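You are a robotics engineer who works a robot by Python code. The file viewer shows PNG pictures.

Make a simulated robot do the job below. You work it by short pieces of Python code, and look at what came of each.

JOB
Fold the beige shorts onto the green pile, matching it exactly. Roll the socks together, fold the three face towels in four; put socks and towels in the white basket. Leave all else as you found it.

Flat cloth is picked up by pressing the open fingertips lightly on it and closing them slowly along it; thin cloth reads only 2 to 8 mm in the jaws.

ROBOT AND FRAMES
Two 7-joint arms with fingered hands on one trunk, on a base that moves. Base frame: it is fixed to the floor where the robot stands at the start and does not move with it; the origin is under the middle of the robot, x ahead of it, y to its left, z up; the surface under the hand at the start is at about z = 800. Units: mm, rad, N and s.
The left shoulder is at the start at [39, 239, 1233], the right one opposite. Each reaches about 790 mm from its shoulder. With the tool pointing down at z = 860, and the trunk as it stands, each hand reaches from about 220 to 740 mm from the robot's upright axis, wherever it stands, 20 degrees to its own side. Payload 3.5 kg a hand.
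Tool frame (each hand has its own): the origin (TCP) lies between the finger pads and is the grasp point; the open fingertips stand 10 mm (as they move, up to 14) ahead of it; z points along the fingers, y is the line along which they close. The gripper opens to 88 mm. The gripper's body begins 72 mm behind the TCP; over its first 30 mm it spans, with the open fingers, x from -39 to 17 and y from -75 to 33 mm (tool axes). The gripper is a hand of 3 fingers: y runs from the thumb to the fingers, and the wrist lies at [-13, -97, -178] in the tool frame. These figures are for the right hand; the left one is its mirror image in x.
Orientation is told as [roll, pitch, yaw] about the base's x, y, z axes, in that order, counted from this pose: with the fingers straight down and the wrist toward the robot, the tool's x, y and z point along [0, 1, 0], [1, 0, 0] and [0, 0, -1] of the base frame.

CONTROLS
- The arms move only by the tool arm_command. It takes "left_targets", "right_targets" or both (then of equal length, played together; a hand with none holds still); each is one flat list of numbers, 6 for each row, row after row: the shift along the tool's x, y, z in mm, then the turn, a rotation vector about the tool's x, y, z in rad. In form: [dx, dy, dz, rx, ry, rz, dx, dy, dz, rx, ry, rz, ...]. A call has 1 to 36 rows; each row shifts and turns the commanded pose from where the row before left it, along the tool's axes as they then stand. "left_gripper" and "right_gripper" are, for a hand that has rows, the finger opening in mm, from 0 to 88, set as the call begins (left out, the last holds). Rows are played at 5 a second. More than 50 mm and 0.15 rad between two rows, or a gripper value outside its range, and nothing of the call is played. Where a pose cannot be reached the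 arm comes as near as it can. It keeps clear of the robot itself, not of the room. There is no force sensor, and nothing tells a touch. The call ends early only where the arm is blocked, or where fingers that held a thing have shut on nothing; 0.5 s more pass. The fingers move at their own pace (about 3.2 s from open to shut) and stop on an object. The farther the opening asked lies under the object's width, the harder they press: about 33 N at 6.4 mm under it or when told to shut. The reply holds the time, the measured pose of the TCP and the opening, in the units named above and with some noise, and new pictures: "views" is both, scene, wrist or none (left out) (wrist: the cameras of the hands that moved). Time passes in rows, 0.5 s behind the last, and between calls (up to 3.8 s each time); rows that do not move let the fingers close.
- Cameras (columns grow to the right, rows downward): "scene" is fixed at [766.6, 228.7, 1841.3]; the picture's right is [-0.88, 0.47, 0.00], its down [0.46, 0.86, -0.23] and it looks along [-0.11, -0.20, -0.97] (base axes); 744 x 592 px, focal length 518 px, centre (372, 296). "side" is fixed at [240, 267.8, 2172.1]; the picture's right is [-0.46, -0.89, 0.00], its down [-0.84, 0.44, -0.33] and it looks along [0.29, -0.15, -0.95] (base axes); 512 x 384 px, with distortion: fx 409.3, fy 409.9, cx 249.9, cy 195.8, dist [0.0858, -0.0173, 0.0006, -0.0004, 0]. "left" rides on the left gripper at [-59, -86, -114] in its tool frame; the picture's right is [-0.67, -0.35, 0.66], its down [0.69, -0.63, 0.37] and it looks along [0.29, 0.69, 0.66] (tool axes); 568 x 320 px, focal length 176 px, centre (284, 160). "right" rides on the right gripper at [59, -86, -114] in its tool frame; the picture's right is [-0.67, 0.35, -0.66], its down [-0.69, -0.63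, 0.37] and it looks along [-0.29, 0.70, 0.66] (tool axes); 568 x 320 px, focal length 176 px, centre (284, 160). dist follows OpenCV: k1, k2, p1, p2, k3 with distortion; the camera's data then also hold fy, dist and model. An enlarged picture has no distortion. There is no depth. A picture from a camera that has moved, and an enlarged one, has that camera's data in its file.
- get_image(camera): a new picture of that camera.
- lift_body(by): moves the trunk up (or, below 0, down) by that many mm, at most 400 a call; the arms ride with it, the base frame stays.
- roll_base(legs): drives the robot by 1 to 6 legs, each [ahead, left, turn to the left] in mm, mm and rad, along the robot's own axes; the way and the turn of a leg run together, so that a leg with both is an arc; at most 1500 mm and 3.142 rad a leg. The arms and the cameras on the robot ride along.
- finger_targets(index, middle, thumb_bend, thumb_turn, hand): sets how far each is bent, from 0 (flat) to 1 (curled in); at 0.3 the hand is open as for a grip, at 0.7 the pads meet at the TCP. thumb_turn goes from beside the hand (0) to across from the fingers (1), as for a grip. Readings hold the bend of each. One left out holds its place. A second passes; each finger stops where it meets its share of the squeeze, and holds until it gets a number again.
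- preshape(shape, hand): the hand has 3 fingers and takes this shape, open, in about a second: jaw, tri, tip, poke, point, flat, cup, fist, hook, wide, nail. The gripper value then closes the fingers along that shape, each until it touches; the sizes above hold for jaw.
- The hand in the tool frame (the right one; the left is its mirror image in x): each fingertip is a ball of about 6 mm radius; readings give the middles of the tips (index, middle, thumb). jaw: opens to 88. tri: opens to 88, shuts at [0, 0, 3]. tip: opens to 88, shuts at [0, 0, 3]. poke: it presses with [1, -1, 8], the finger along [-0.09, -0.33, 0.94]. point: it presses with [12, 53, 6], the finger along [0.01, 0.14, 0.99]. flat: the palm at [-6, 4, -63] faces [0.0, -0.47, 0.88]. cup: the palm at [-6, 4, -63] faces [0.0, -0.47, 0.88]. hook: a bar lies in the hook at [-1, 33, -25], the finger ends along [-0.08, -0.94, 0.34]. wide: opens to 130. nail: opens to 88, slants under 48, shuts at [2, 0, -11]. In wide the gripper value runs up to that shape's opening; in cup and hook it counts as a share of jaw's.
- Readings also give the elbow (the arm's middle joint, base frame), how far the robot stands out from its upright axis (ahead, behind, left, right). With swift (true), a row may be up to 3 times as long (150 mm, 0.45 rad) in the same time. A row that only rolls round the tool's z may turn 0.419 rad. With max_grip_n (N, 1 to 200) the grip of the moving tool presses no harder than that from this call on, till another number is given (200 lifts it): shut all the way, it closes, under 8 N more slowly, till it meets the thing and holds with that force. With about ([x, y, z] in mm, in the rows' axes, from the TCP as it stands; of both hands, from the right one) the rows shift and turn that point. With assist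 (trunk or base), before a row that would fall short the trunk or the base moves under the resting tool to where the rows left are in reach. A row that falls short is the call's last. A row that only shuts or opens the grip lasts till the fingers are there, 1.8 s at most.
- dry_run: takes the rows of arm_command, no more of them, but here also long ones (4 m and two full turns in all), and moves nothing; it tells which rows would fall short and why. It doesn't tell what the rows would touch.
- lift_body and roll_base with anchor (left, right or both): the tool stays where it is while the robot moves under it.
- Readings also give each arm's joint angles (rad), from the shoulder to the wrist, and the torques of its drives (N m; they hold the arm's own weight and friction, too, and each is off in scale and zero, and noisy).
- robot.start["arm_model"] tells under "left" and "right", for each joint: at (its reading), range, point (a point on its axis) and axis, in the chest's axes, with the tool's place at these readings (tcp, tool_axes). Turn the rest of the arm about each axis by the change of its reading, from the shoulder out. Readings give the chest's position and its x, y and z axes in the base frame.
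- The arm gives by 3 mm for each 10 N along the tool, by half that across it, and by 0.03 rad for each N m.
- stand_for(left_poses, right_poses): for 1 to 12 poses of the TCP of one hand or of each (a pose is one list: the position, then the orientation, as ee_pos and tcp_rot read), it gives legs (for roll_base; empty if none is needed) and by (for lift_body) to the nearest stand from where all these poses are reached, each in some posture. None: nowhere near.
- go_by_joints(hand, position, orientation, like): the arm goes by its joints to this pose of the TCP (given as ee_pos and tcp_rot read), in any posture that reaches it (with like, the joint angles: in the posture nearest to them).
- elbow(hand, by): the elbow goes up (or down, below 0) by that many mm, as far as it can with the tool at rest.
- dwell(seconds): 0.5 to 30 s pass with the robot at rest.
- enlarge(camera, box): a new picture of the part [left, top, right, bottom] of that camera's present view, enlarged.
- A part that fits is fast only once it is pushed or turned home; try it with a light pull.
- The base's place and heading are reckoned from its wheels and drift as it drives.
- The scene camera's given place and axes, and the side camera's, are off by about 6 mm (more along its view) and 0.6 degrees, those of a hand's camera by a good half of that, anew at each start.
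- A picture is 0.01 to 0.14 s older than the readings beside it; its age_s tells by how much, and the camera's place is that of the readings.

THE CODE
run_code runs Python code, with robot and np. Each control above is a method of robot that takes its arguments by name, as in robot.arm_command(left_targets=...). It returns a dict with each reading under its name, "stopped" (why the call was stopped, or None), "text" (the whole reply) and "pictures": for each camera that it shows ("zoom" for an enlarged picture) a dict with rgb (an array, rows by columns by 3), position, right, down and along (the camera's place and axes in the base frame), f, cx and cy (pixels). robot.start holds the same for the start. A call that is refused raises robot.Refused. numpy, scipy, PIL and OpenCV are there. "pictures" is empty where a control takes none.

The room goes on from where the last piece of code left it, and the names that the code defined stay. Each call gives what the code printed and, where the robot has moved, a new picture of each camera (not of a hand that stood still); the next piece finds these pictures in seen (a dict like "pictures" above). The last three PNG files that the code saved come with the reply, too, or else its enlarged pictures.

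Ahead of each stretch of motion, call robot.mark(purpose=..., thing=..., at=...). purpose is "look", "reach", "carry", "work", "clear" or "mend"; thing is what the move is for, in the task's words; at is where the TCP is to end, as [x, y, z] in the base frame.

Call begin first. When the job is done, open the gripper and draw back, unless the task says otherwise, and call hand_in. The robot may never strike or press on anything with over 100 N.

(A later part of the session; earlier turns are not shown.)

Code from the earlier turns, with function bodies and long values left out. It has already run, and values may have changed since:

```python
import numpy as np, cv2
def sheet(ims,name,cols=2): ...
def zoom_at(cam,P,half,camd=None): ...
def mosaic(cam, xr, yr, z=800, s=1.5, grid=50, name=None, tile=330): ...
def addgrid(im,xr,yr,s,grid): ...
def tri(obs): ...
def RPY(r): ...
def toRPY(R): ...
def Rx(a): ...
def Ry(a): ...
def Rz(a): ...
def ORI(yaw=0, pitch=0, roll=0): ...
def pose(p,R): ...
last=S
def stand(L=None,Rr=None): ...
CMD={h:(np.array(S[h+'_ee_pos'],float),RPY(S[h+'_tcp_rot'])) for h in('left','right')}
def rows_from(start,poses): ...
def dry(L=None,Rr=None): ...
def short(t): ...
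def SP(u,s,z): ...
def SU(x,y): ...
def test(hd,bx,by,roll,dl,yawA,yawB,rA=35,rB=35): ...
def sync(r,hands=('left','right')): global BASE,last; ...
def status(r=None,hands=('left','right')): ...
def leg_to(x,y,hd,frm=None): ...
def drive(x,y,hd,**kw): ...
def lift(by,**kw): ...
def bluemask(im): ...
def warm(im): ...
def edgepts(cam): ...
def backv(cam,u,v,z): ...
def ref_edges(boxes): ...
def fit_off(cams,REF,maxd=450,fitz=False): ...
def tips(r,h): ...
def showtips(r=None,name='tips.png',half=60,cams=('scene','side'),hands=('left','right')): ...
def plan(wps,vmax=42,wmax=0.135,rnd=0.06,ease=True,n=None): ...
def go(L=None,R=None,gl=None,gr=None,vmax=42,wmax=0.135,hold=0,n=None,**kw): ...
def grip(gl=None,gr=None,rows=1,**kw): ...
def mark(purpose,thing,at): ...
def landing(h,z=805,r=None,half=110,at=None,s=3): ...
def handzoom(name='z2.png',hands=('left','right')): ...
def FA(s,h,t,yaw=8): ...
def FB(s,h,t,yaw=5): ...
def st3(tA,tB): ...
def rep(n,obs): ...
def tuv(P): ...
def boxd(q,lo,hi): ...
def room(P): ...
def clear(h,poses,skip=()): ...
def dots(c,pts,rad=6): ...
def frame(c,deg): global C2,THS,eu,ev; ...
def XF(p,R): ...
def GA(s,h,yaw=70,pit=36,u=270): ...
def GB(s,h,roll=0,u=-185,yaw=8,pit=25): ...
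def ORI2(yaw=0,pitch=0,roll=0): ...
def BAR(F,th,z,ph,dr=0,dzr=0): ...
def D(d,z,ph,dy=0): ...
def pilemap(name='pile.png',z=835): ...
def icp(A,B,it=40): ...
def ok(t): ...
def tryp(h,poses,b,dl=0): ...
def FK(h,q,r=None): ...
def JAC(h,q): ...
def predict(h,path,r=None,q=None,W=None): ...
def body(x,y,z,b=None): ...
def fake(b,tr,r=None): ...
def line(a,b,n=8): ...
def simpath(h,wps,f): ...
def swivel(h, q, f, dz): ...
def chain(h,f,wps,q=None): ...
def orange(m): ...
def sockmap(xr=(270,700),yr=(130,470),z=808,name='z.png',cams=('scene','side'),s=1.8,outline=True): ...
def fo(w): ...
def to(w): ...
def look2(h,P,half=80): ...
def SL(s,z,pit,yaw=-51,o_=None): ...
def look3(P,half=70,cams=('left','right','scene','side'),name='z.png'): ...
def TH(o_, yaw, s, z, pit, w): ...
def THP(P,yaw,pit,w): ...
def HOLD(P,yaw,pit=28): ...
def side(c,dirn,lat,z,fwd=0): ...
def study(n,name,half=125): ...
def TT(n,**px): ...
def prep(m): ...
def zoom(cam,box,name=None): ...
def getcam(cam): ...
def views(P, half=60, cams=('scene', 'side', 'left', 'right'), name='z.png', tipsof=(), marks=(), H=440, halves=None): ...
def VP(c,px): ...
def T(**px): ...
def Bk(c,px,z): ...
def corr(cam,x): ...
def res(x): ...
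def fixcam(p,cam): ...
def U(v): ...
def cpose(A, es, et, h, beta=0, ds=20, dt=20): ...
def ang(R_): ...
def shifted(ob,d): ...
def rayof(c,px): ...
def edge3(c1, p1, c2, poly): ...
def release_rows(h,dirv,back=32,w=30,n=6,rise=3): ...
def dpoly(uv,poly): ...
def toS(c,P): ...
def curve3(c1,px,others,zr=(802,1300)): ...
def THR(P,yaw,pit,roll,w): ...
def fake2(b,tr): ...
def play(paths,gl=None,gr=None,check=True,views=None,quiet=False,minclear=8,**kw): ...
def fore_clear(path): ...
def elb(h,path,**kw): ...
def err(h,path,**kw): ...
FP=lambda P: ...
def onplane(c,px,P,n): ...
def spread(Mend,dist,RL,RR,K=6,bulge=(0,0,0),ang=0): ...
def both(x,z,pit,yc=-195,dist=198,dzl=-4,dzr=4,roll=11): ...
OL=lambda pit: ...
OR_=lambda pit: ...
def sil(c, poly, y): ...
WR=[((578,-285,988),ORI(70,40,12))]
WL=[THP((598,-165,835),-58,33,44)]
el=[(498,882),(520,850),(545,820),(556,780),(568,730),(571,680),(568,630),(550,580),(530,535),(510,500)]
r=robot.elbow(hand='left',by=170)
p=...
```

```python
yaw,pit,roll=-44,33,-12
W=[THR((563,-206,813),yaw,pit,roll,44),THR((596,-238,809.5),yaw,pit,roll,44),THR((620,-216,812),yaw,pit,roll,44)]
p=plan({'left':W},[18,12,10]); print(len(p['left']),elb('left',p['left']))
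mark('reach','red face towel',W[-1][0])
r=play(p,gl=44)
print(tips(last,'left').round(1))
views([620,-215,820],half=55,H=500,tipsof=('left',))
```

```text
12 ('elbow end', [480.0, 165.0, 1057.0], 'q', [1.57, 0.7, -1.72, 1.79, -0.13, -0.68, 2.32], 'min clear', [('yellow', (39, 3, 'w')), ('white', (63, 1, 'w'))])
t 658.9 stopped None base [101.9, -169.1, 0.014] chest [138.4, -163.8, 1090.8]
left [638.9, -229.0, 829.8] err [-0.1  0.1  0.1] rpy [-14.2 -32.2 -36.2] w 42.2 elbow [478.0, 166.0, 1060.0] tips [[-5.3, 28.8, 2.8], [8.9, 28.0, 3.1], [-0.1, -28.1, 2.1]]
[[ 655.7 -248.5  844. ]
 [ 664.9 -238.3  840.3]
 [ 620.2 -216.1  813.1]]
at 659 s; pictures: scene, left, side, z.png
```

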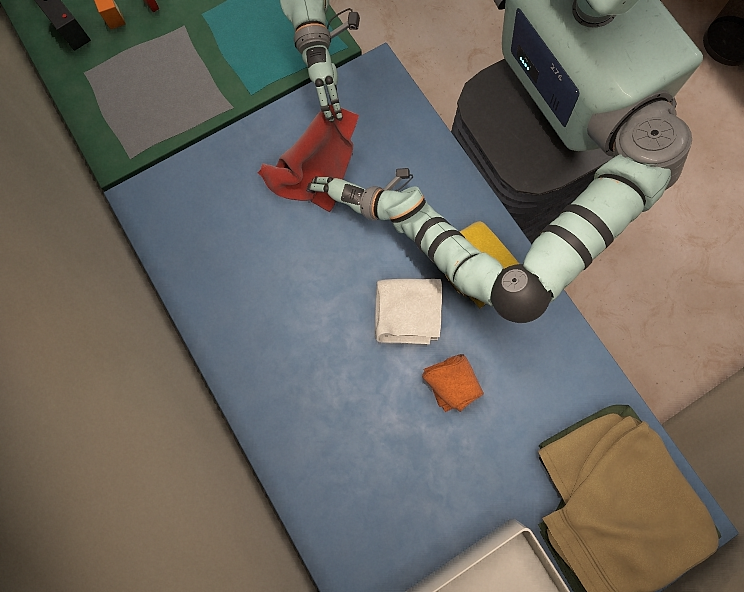

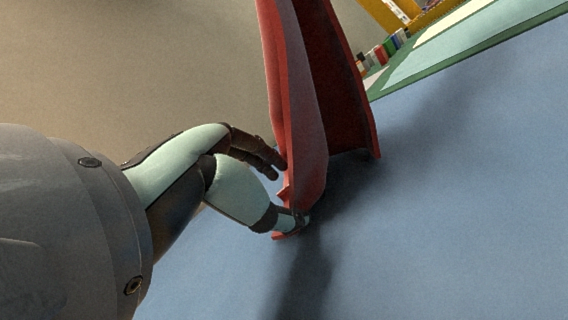

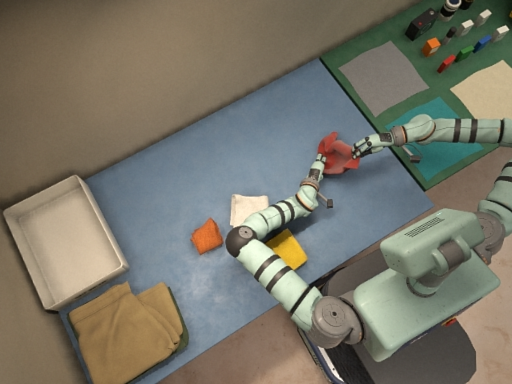

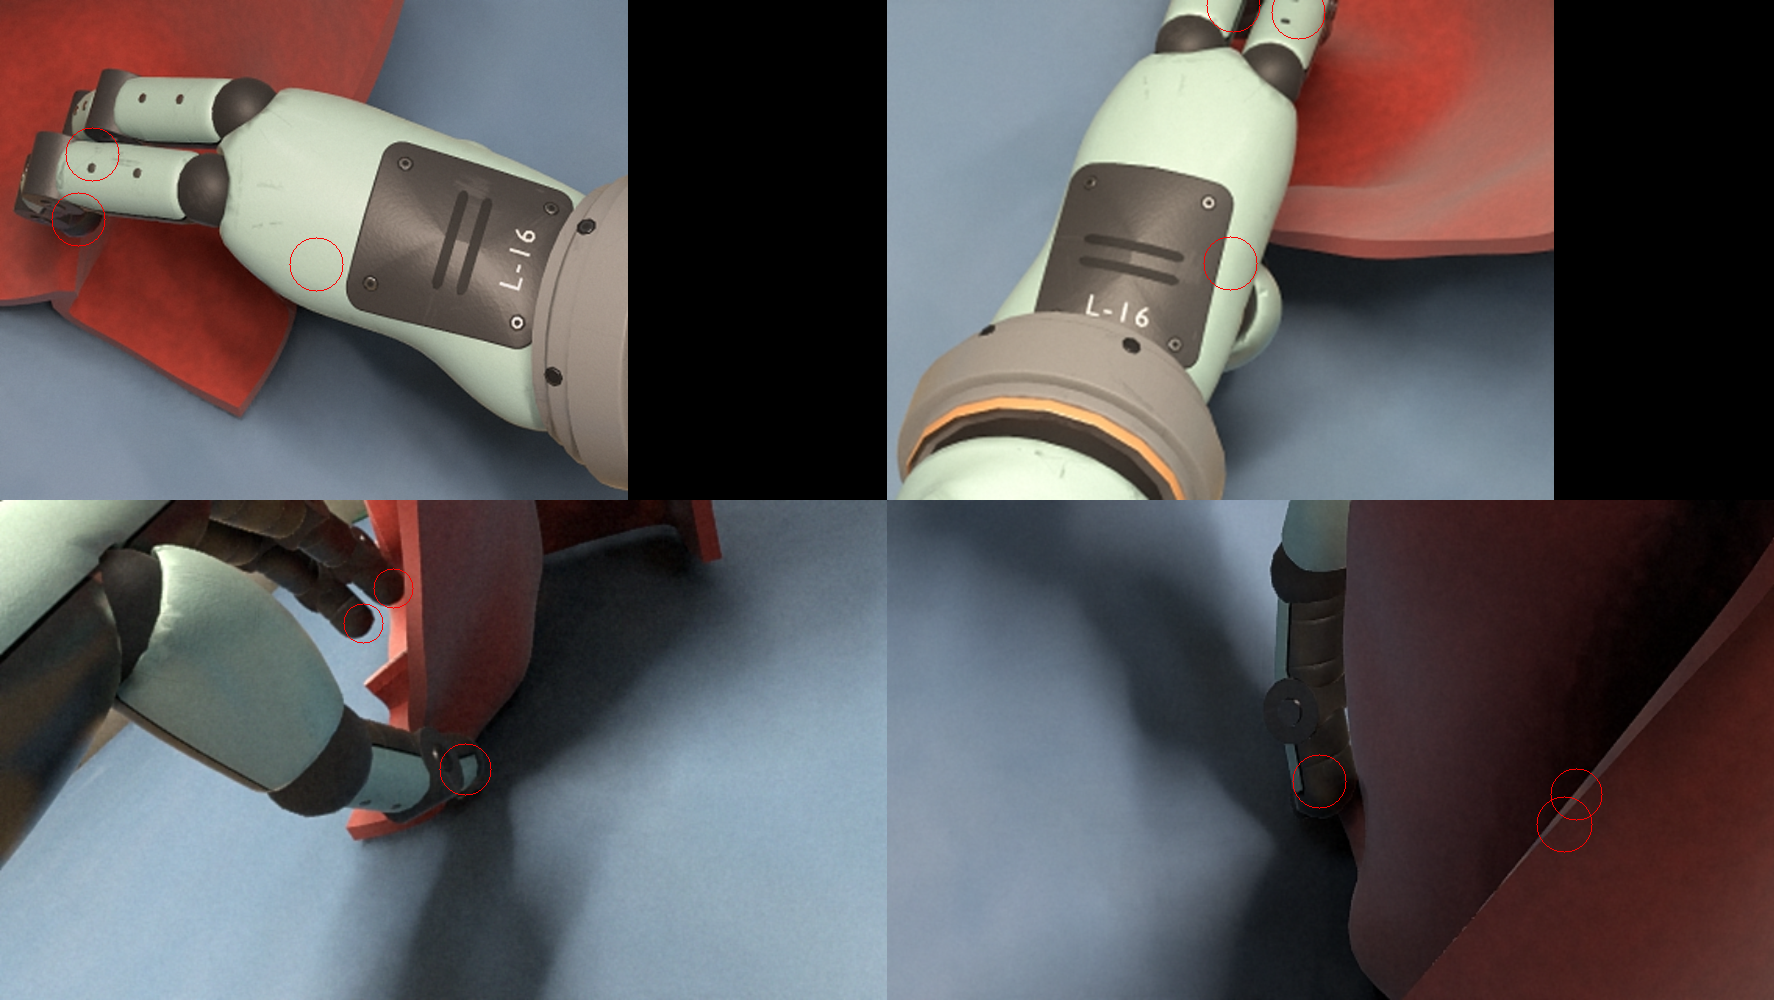

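```python
Pm=np.array(last['left_ee_pos']); R_=CMD['left'][1]; th=tips(last,'left')[2]
def rel(Q): return (R_.T@(np.array(Q)-th)).round(1)
Q=T(scene=(240,414),left=(352,832)); print('c3',Q,rel(Q[0]))
el=[(352,832),(400,820),(425,790),(418,735),(416,680),(414,600),(413,500)]
for p in [(265,380),(285,345),(293,315),(368,100),(385,55),(400,5)]:
    Q=edge3('scene',p,'left',el); print(' e2',Q,rel(Q[0]))
for p in [(1275,238),(1320,243),(1400,250),(1480,247)]:
    Q=edge3('side',p,'left',el); print(' e2s',Q,rel(Q[0]))
print(R_.round(2))
views([640,-240,850],half=100,H=500,tipsof=('left',))
```

```text
c3 (array([ 650.7, -194.5,  808.2]), [0.2, 0.2]) [36.9  7.3  1.4]
 e2 (array([ 642.1, -199.6,  807.6]), 0.0) [27.6  3.7  2.2]
 e2 (array([ 634.6, -204. ,  809.4]), 0.1) [19.   1.8  0.9]
 e2 (array([ 630.1, -208.4,  811.9]), 0.1) [12.4  2.2 -0.2]
 e2 (array([ 600.3, -224.2,  860.8]), 0.0) [-29.2  15.9 -40.4]
 e2 (array([ 594. , -227.4,  870.3]), 0.0) [-37.7  18.3 -48.3]
 e2 (array([ 588.9, -230. ,  874.5]), 4.2) [-43.8  18.3 -51.8]
 e2s (array([ 613.3, -217.8,  840.9]), 0.0) [-11.7  10.9 -23.8]
 e2s (array([ 604.4, -221.2,  853.5]), 0.1) [-22.7  13.3 -34.8]
 e2s (array([ 590.4, -227.6,  872.7]), 0.9) [-40.8  17.2 -51.1]
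 e2s (array([ 586.9, -235. ,  874.1]), 9.2) [-48.6  19.2 -49.5]
[[ 0.68  0.68  0.27]
 [ 0.7  -0.5  -0.5 ]
 [-0.21  0.53 -0.82]]
at 659 s; pictures: z.png
```

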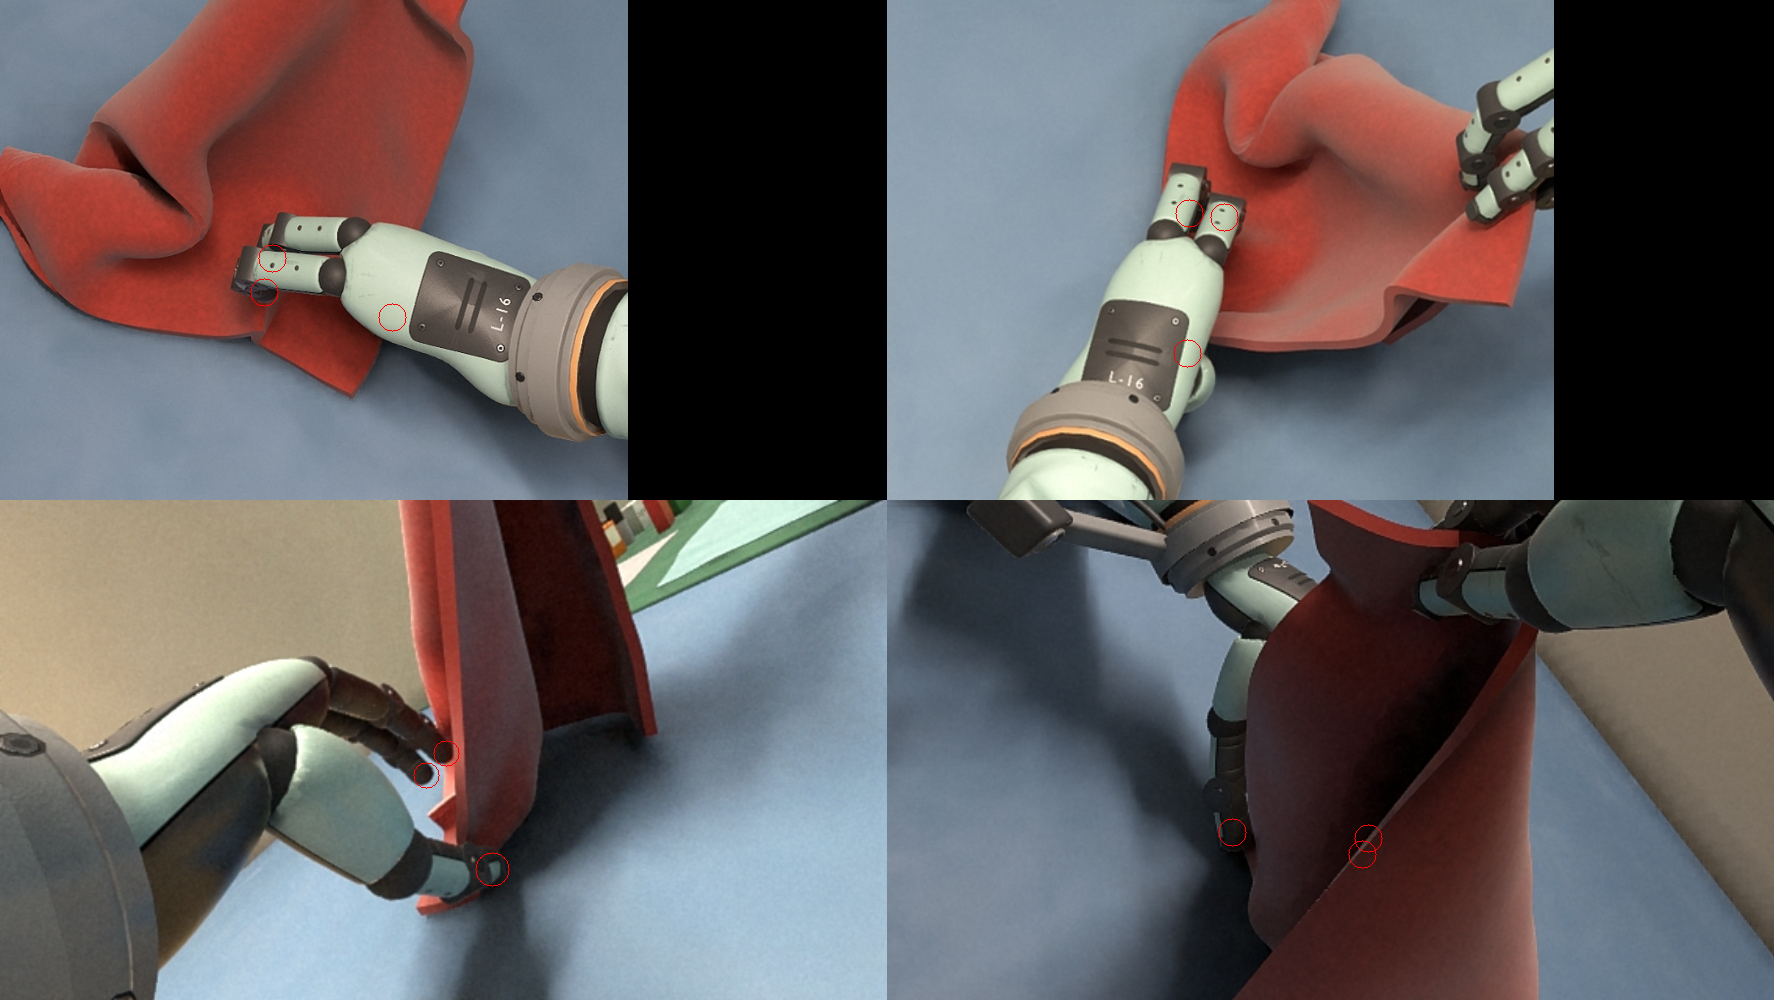

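```python
P0,R_=CMD['left']
WL=[(P0+[-18,32,14],R_),((615,-120,930),ORI(-28,20,-45)),((612,-85,1005),ORI(-10,5,-76))]
WR=[((580,-283,1000),ORI(70,40,12)),((595,-255,1110),ORI(60,37,15)),((605,-235,1215),ORI(50,35,18))]
p=plan({'left':WL,'right':WR},[20,32,30],0.125); print(len(p['right']))
for h in p: p[h]+=[p[h][-1]]*3; print(h,err(h,p[h]),elb(h,p[h]),clear(h,p[h]))
mark('reach','red face towel',(610,-190,1010))
r=play(p,gl=34)
views([615,-215,1030],half=170,H=500)
```

```text
14
left 0.4 ('elbow end', [361.0, 325.0, 1086.0], 'q', [1.25, 1.34, -1.16, 2.09, 0.13, -0.04, 2.77], 'min clear', [('yellow', (45, 1, 'w')), ('white', (64, 2, 'w'))]) (58, 0, 'palm', 'table')
right 0.1 ('elbow end', [307.0, -593.0, 1313.0], 'q', [2.82, 1.39, -2.27, 1.98, -0.25, 0.27, 2.67], 'min clear', [('table2', (184, 0, 'w')), ('table', (204, 0, 'w'))]) (184, 0, 'wrist', 'table2')
t 663.0 stopped None base [101.8, -169.1, 0.014] chest [138.0, -162.6, 1090.7]
left [611.6, -84.2, 1005.3] err [-0.4  0.8  0.3] rpy [-76.   -1.1  -5.1] w 31.6 elbow [358.0, 326.0, 1088.0] tips [[-5.4, 23.8, 4.8], [9.1, 23.6, 4.9], [0.4, -24.0, 2.9]]
right [604.0, -234.2, 1214.5] err [-1.   0.8 -0.5] rpy [ 21.6 -33.2  37.8] w 0.0 elbow [301.0, -592.0, 1316.0] tips [[5.6, 4.8, 3.8], [-10.4, 4.0, 3.4], [0.8, -5.8, 3.6]]
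at 664 s; pictures: scene, right, left, side, z.png
```

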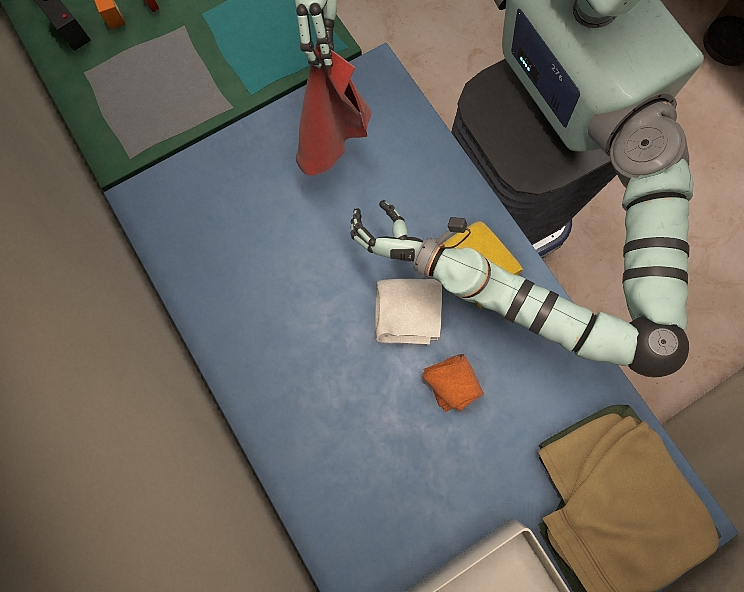

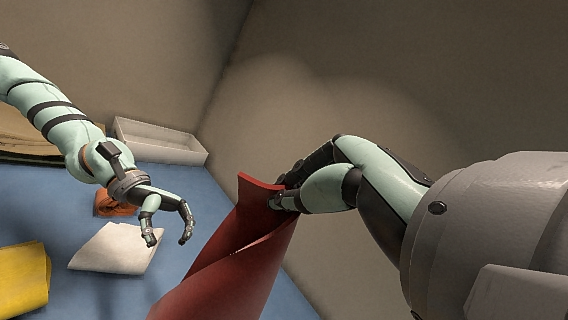

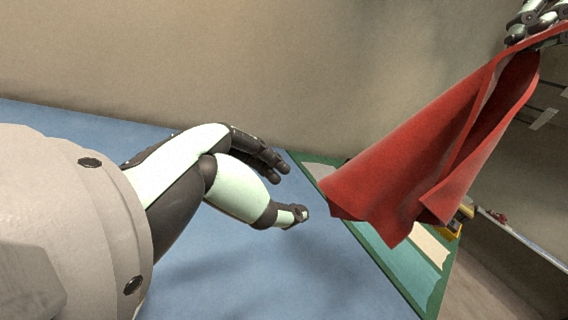

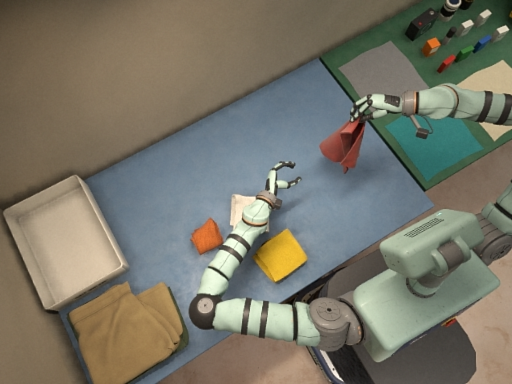

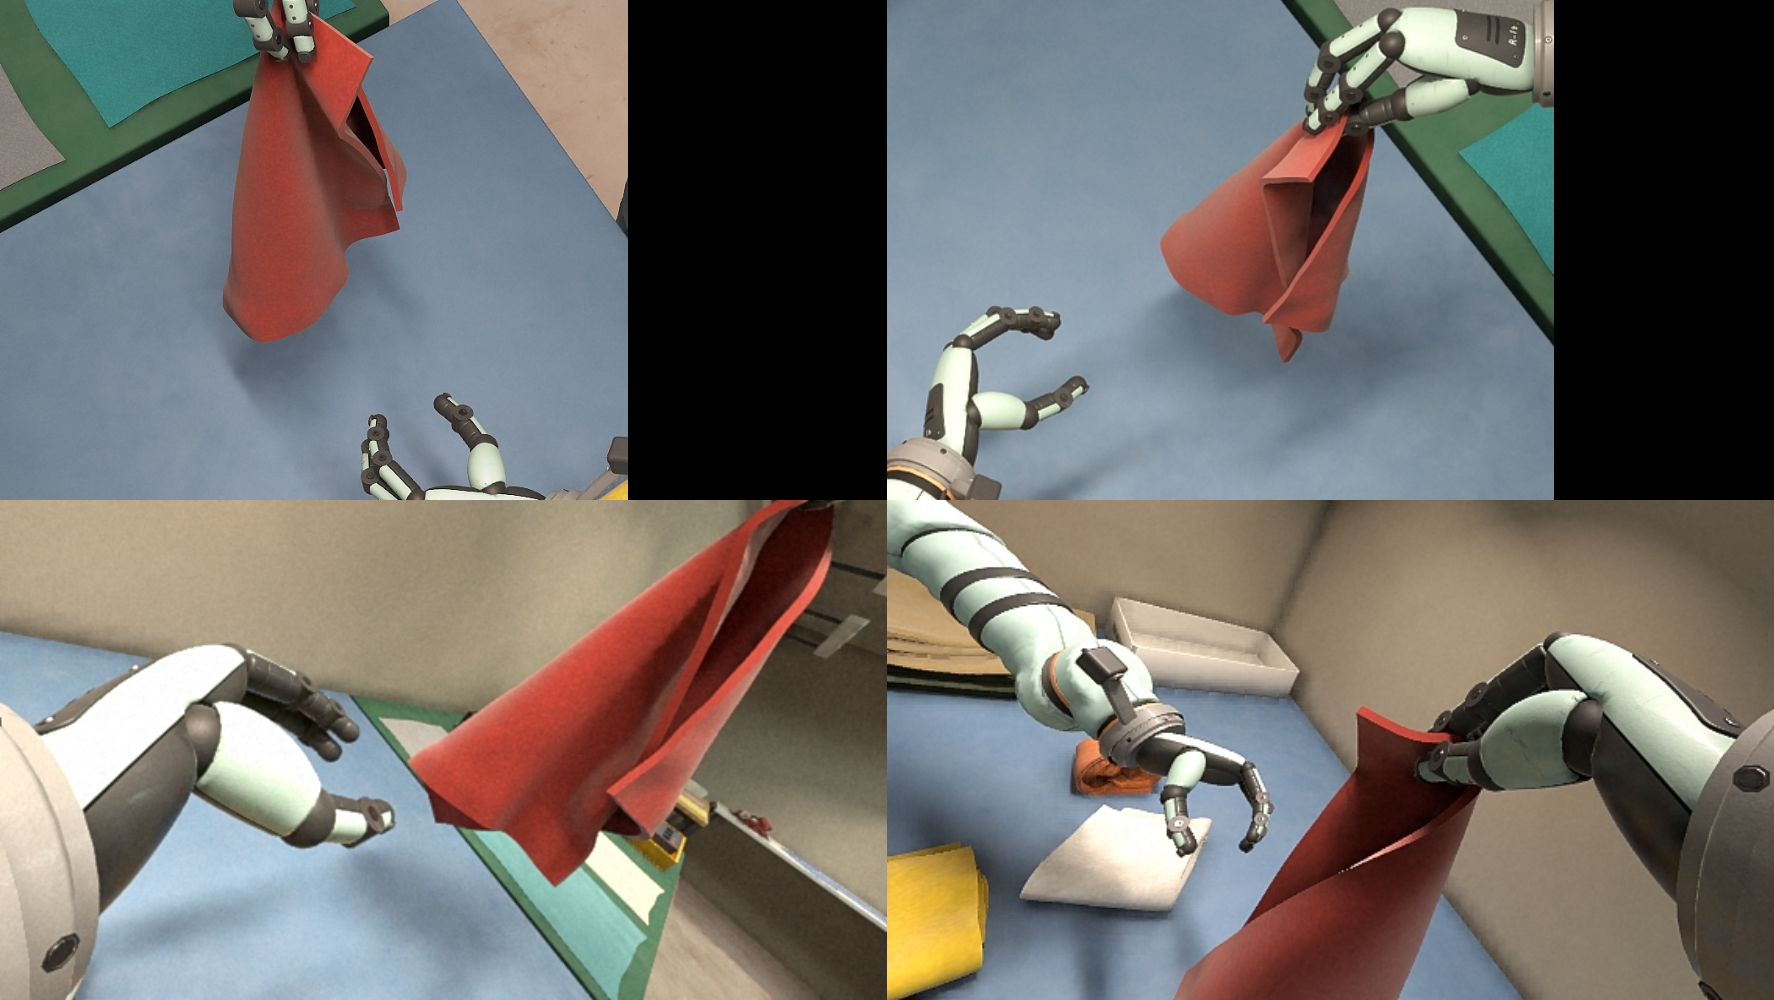

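```python
print('c2',T(scene=(402,210),side=(1266,322),left=(610,792)))
print('c3',T(scene=(398,228),side=(1286,360),left=(645,838)))
print('c3 a',T(scene=(398,228),side=(1286,360)),T(scene=(398,228),left=(645,838)),T(scene=(398,228),left=(556,885)),T(side=(1286,360),left=(556,885)))
views([575,-230,1000],half=75,H=500,cams=('scene','side','left'))
```

```text
c2 (array([ 556.8, -203.4, 1049.6]), [2.4, 3.4, 5.6])
c3 (array([ 541.7, -207.6, 1033.7]), [16.9, 13.1, 9.0])
c3 a (array([ 543. , -232.5,  974.3]), [0.2, 0.2]) (array([ 549.1, -200.7, 1040.3]), [11.1, 11.1]) (array([ 545.3, -229.3,  980.3]), [0.7, 0.7]) (array([ 544. , -230.8,  978.8]), [2.1, 2.1])
at 667 s; pictures: z.png
```

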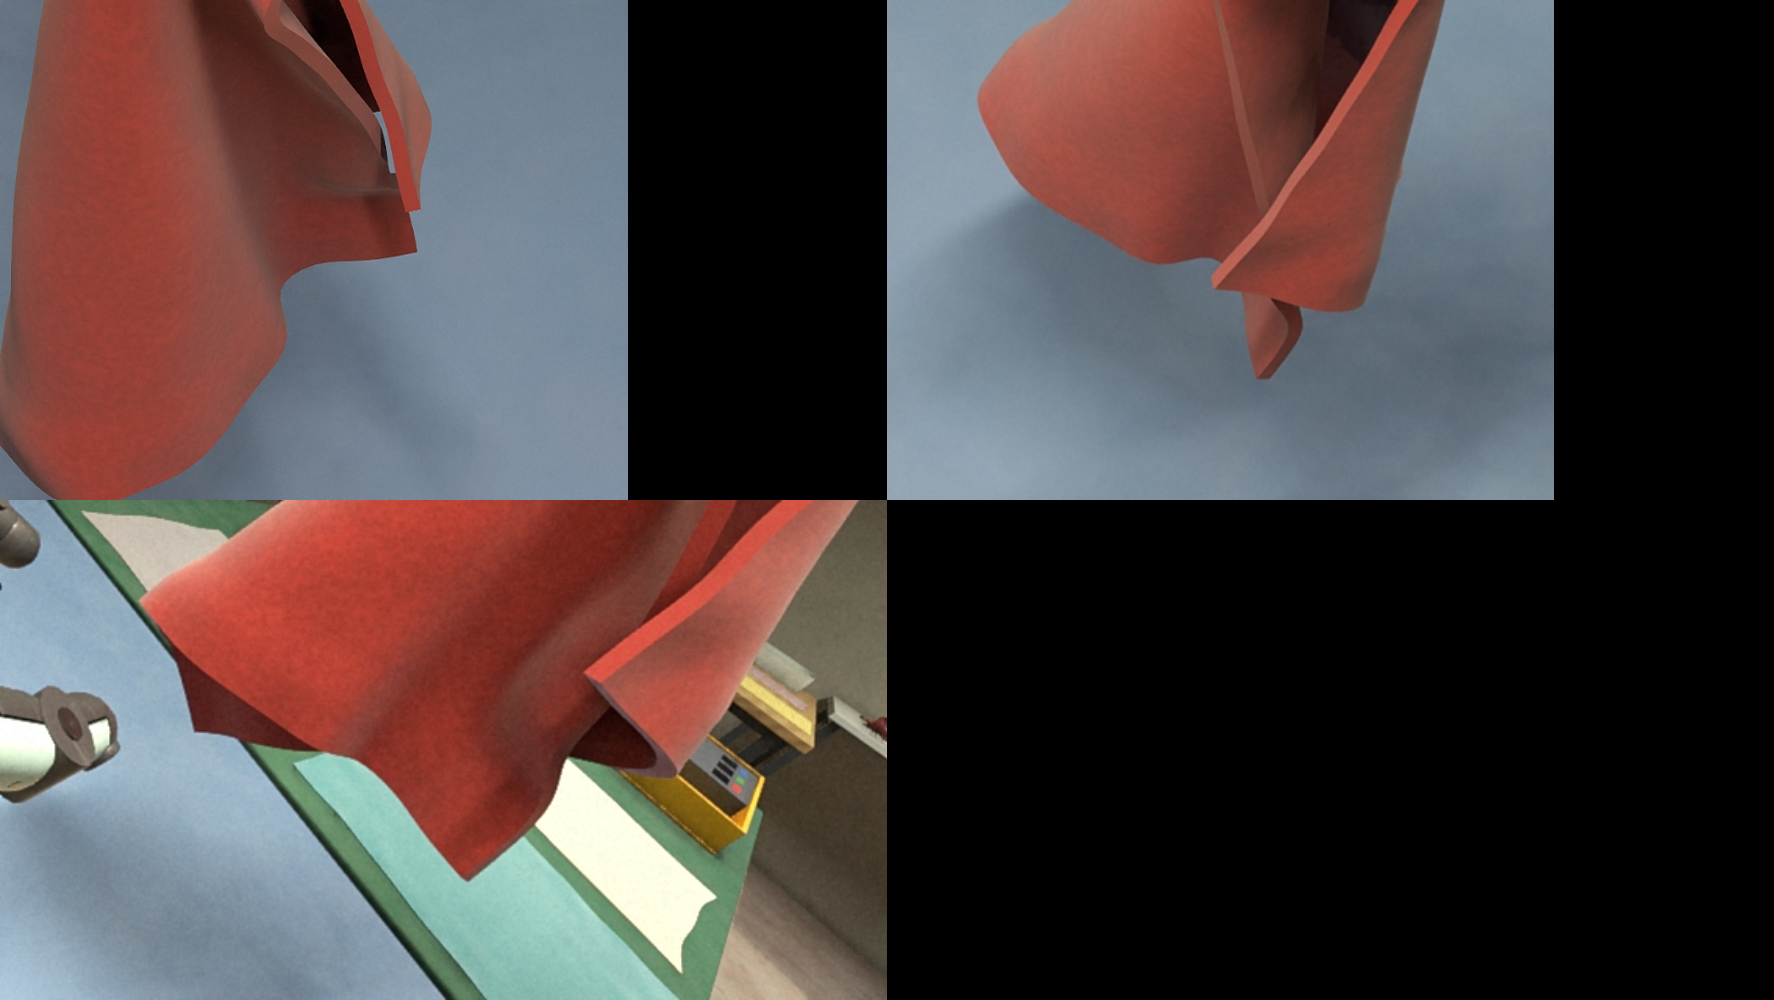

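```python
print('c3',T(scene=(417,251),side=(1263,378),left=(467,880)))
sl=[(467,880),(440,845),(400,790),(365,762),(325,752),(260,690),(200,650),(141,602)]
for p in [(380,258),(330,262),(295,275),(282,300),(287,340)]: print(' side edge',edge3('scene',p,'left',sl))
tl=[(467,880),(505,850),(540,820),(556,790),(570,745)]
for p in [(1282,355),(1298,325),(1280,300)]: print(' top edge',edge3('side',p,'left',tl))
print('c2',T(scene=(414,210),side=(1215,284),left=(587,673)))
for pos,o in [((700,-130,1215),(15,35,18)),((720,-110,1215),(5,35,18)),((720,-110,1215),(-5,35,18)),((740,-130,1225),(0,45,18)),((740,-160,1225),(-10,45,18))]:
    p=plan({'right':[(pos,ORI(*o))]},30,0.12); print(pos,o,err('right',p['right']),elb('right',p['right'])[1:4],dry(Rr=p['right'])[:70].replace('\n',' '))
for P,yaw in [((680,-80,1000),35),((700,-70,1000),50),((700,-70,1000),65)]:
    R_=ORI(yaw,5,-78); p=plan({'left':[(np.array(P)-70*R_[:,2],R_),(P,R_)]},30,0.12); print(P,yaw,err('left',p['left']),elb('left',p['left']),dry(L=p['left'])[:70].replace('\n',' '))
```

```text
c3 (array([ 544. , -227.6,  979.2]), [1.5, 2.3, 3.6])
 side edge (array([ 553.4, -231. ,  978.2]), 0.0)
 side edge (array([ 567.1, -238.1,  976.3]), 0.1)
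 side edge (array([ 578.7, -239.2,  976.6]), 0.1)
 side edge (array([ 586.3, -233.2,  977.2]), 0.1)
 side edge (array([ 591.3, -220.3,  977.6]), 0.1)
 top edge (array([ 547.6, -239.6,  973.8]), 0.7)
 top edge (array([ 548.9, -242. ,  990.1]), 0.0)
 top edge (array([ 551.8, -231.2, 1014.5]), 0.0)
c2 (array([ 558.5, -202. , 1049.2]), [2.5, 3.0, 5.4])
(700, -130, 1215) (15, 35, 18) 1.2 ([323.0, -385.0, 1392.0], 'q', [2.97, 0.64, -2.48, 1.73, 1.06, -0.4, 2.46]) every row is in reach right fingertips at the last pose, as now bent (
(720, -110, 1215) (5, 35, 18) 3.0 ([324.0, -329.0, 1385.0], 'q', [2.96, 0.45, -2.5, 1.58, 1.43, -0.52, 2.36]) every row is in reach right fingertips at the last pose, as now bent (
(720, -110, 1215) (-5, 35, 18) 2.4 ([322.0, -308.0, 1379.0], 'q', [2.96, 0.38, -2.47, 1.52, 1.67, -0.75, 2.35]) right hand would fall short: row 3, 4, 5, 6, 7, 8, 9 (row 3: joint 1, 
(740, -130, 1225) (0, 45, 18) 0.4 ([326.0, -313.0, 1379.0], 'q', [2.96, 0.4, -2.54, 1.6, 1.26, -0.74, 2.71]) every row is in reach right fingertips at the last pose, as now bent (
(740, -160, 1225) (-10, 45, 18) 0.4 ([326.0, -312.0, 1379.0], 'q', [2.96, 0.39, -2.53, 1.59, 1.47, -0.93, 2.67]) right hand would fall short: row 3 (row 3: joint 1, 7 at its end (1 is
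(680, -80, 1000) 35 0.2 ('elbow end', [387.0, 246.0, 936.0], 'q', [0.91, 0.8, -0.72, 2.18, 0.31, -1.37, 2.92], 'min clear', [('table', (78, 10, 'elbow')), ('yellow', (82, 10, 'fore0'))]) every row is in reach left fingertips at the last pose, as now bent (b
(700, -70, 1000) 50 0.2 ('elbow end', [393.0, 185.0, 893.0], 'q', [0.88, 0.55, -0.64, 2.1, 0.21, -1.68, 2.94], 'min clear', [('yellow', (19, 12, 'elbow')), ('table', (30, 9, 'elbow'))]) every row is in reach left fingertips at the last pose, as now bent (b
(700, -70, 1000) 65 0.2 ('elbow end', [387.0, 109.0, 862.0], 'q', [0.86, 0.27, -0.59, 2.0, -0.0, -1.93, 2.95], 'min clear', [('yellow', (-44, 11, 'elbow')), ('table', (-9, 11, 'elbow'))]) every row is in reach left fingertips at the last pose, as now bent (b
at 667 s; pictures: scene, side
```

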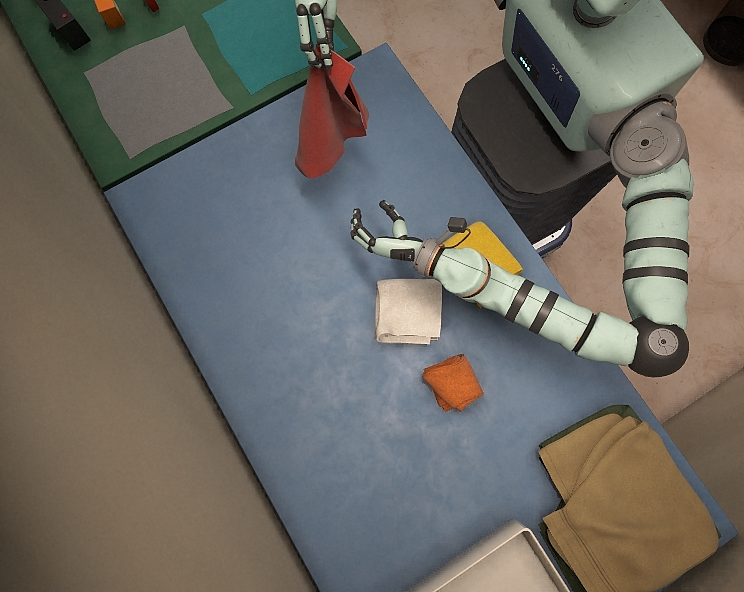

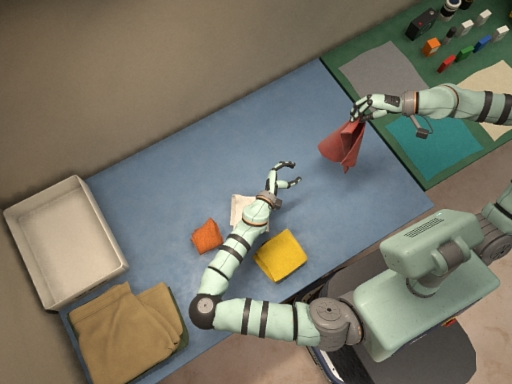

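```python
WR=[((680,-165,1224),ORI(12,35,16))]
WL=[((622,-48,1012),ORI(18,0,-80))]
p=plan({'left':WL,'right':WR},18,0.085); print(len(p['right']))
for h in p: p[h]+=[p[h][-1]]*4; print(h,err(h,p[h]),elb(h,p[h]),clear(h,p[h]))
print(dry(L=p['left'],Rr=p['right'])[:200])
mark('reach','red face towel',(645,-140,1008))
r=play(p,gl=36)
views([645,-130,1010],half=95,H=500,cams=('scene','side','left'),tipsof=('left',))
```

```text
10
left 0.3 ('elbow end', [327.0, 337.0, 1023.0], 'q', [0.85, 1.27, -0.73, 2.29, 0.29, -0.65, 2.88], 'min clear', [('pile', (134, 13, 'elbow')), ('yellow', (140, 8, 'w'))]) (175, 6, 'wrist', 'table')
right 34.9 ('elbow end', [318.0, -436.0, 1390.0], 'q', [2.97, 0.82, -2.37, 1.85, 1.22, -0.6, 2.27], 'min clear', [('table', (423, 3, 'w')), ('table2', (424, 3, 'w'))]) (358, 9, 'knuckle', 'wallB')
right hand would fall short: row 4, 5, 6, 7, 8, 9 (row 4: joint 1, 7 at its end (1 is at the shoulder); short by 12.0 mm and 0.087 rad; another posture of the arm reaches the last pose; with assist th
Traceback (most recent call last):
  File "code308", line 7, in <module>
    r=play(p,gl=36)
  File "code234", line 10, in play
    return _play0(paths,gl,gr,check,views,quiet,**kw)
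  File "code16", line 30, in play
    if 'every row is in reach' not in t: raise RuntimeError(t)
                                         ^^^^^^^^^^^^^^^^^^^^^
RuntimeError: right hand would fall short: row 4, 5, 6, 7, 8, 9 (row 4: joint 1, 7 at its end (1 is at the shoulder); short by 12.0 mm and 0.087 rad; another posture of the arm reaches the last pose; with assist the robot looks for a place from which the rows are in reach)
left fingertips at the last pose, as now bent (base frame): [[645.0, -46.0, 1017.0], [644.0, -43.0, 1003.0], [600.0, -58.0, 1012.0]]
right fingertips at the last pose, as now bent (base frame): [[683.0, -158.0, 1224.0], [686.0, -173.0, 1219.0], [675.0, -163.0, 1217.0]]
at 667 s; pictures: scene, side
```

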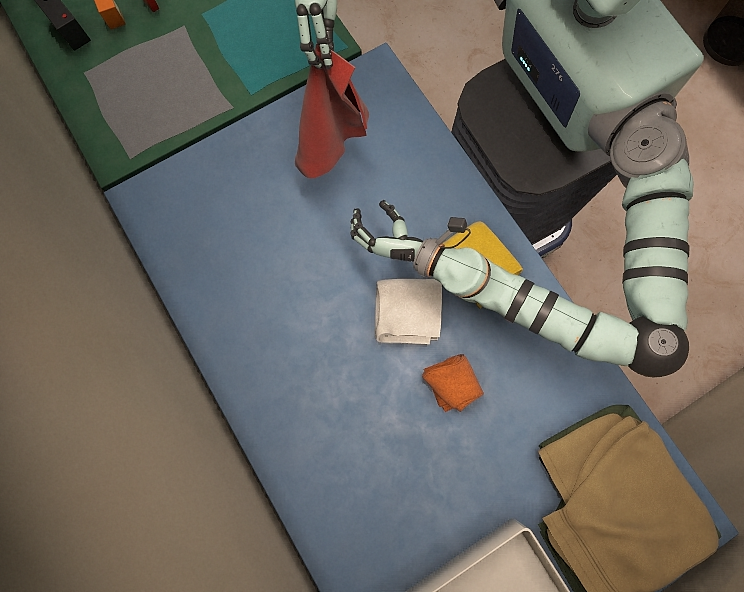

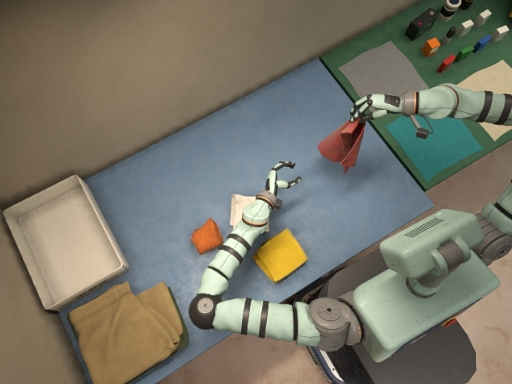

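```python
cands={'a':[((670,-165,1215),ORI(42,33,14)),((705,-130,1218),ORI(15,33,14))],
'b':[((660,-185,1215),ORI(42,28,8)),((695,-150,1220),ORI(12,27,6))],
'c':[((700,-130,1215),ORI(15,35,18))],
'd':[((690,-145,1220),ORI(14,28,10))]}
for k,WR in cands.items():
    p=plan({'right':WR},22,0.085); o=predict('right',p['right'])
    print(k,len(o),err('right',p['right']),np.array([q for q,_ in o])[:,[0,2,5,6]].round(2).T.tolist()[::3],dry(Rr=p['right'])[:70].replace('\n',' '))
```

```text
a 12 0.4 [[2.83, 2.83, 2.82, 2.81, 2.82, 2.86, 2.92, 2.97, 2.97, 2.97, 2.97, 2.97], [2.63, 2.65, 2.68, 2.71, 2.75, 2.8, 2.85, 2.86, 2.29, 2.18, 2.15, 2.15]] every row is in reach right fingertips at the last pose, as now bent (
b 12 164.2 [[2.84, 2.86, 2.88, 2.89, 2.93, 2.97, 2.97, 2.97, 2.97, 2.97, 2.97, 2.97], [2.63, 2.68, 2.74, 2.79, 2.87, 3.0, 3.0, 3.0, 3.0, 3.0, 3.0, 3.0]] right hand would fall short: row 7, 8, 9, 10, 11 (row 7: joint 1, 7 at
c 9 0.4 [[2.85, 2.89, 2.94, 2.97, 2.97, 2.97, 2.97, 2.97, 2.97], [2.66, 2.78, 2.88, 2.63, 2.53, 2.5, 2.49, 2.47, 2.46]] every row is in reach right fingertips at the last pose, as now bent (
d 10 136.0 [[2.85, 2.9, 2.97, 2.97, 2.97, 2.97, 2.97, 2.97, 2.97, 2.97], [2.66, 2.79, 2.93, 3.0, 3.0, 2.99, 2.98, 2.99, 3.0, 3.0]] right hand would fall short: row 4, 5, 6, 7, 8, 9 (row 4: joint 1, 7 a
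at 667 s; pictures: scene, side
```

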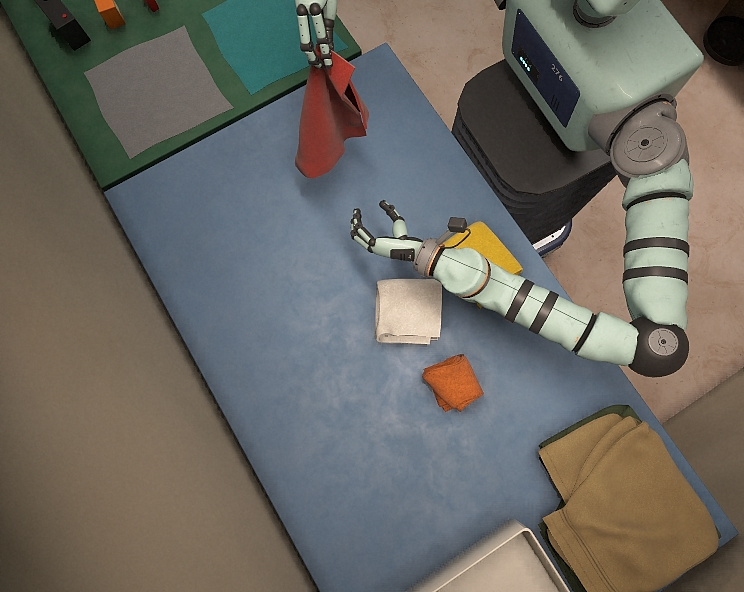

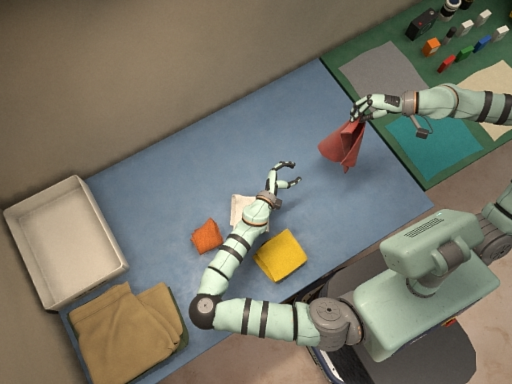

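```python
WR=cands['a']; WL=[((625,-35,1008),ORI(6,2,-78)),((640,-18,1006),ORI(18,0,-80))]
p=plan({'left':WL,'right':WR},22,0.085); print(len(p['right']))
for h in p: p[h]+=[p[h][-1]]*4; print(h,err(h,p[h]),elb(h,p[h]),clear(h,p[h]))
mark('reach','red face towel',(668,-110,1002))
r=play(p,gl=36)
views([665,-100,1005],half=95,H=500,cams=('scene','side','left'),tipsof=('left',))
```

```text
12
left 0.4 ('elbow end', [315.0, 346.0, 1033.0], 'q', [0.82, 1.32, -0.71, 2.21, 0.24, -0.48, 2.86], 'min clear', [('yellow', (134, 11, 'w')), ('pile', (139, 11, 'elbow'))]) (169, 10, 'wrist', 'table')
right 0.4 ('elbow end', [323.0, -377.0, 1391.0], 'q', [2.97, 0.61, -2.49, 1.66, 1.31, -0.36, 2.15], 'min clear', [('table2', (432, 0, 'w')), ('wallB', (438, 5, 'w'))]) (328, 15, 'knuckle', 'wallB')
t 671.0 stopped None base [101.9, -169.1, 0.014] chest [138.0, -161.6, 1090.5]
left [639.5, -17.0, 1006.2] err [-0.5  1.   0.2] rpy [-79.9   0.1  18.2] w 33.7 elbow [306.0, 341.0, 1003.0] tips [[-5.3, 23.7, 4.3], [9.6, 24.0, 3.5], [1.0, -24.2, 3.2]]
right [703.3, -130.2, 1216.5] err [-1.7 -0.2 -1.5] rpy [ 16.7 -32.    5.8] w 0.0 elbow [323.0, -387.0, 1390.0] tips [[5.6, 4.8, 3.8], [-10.4, 4.0, 3.4], [-0.6, -6.1, 3.6]]
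at 671 s; pictures: scene, right, left, side, z.png
```

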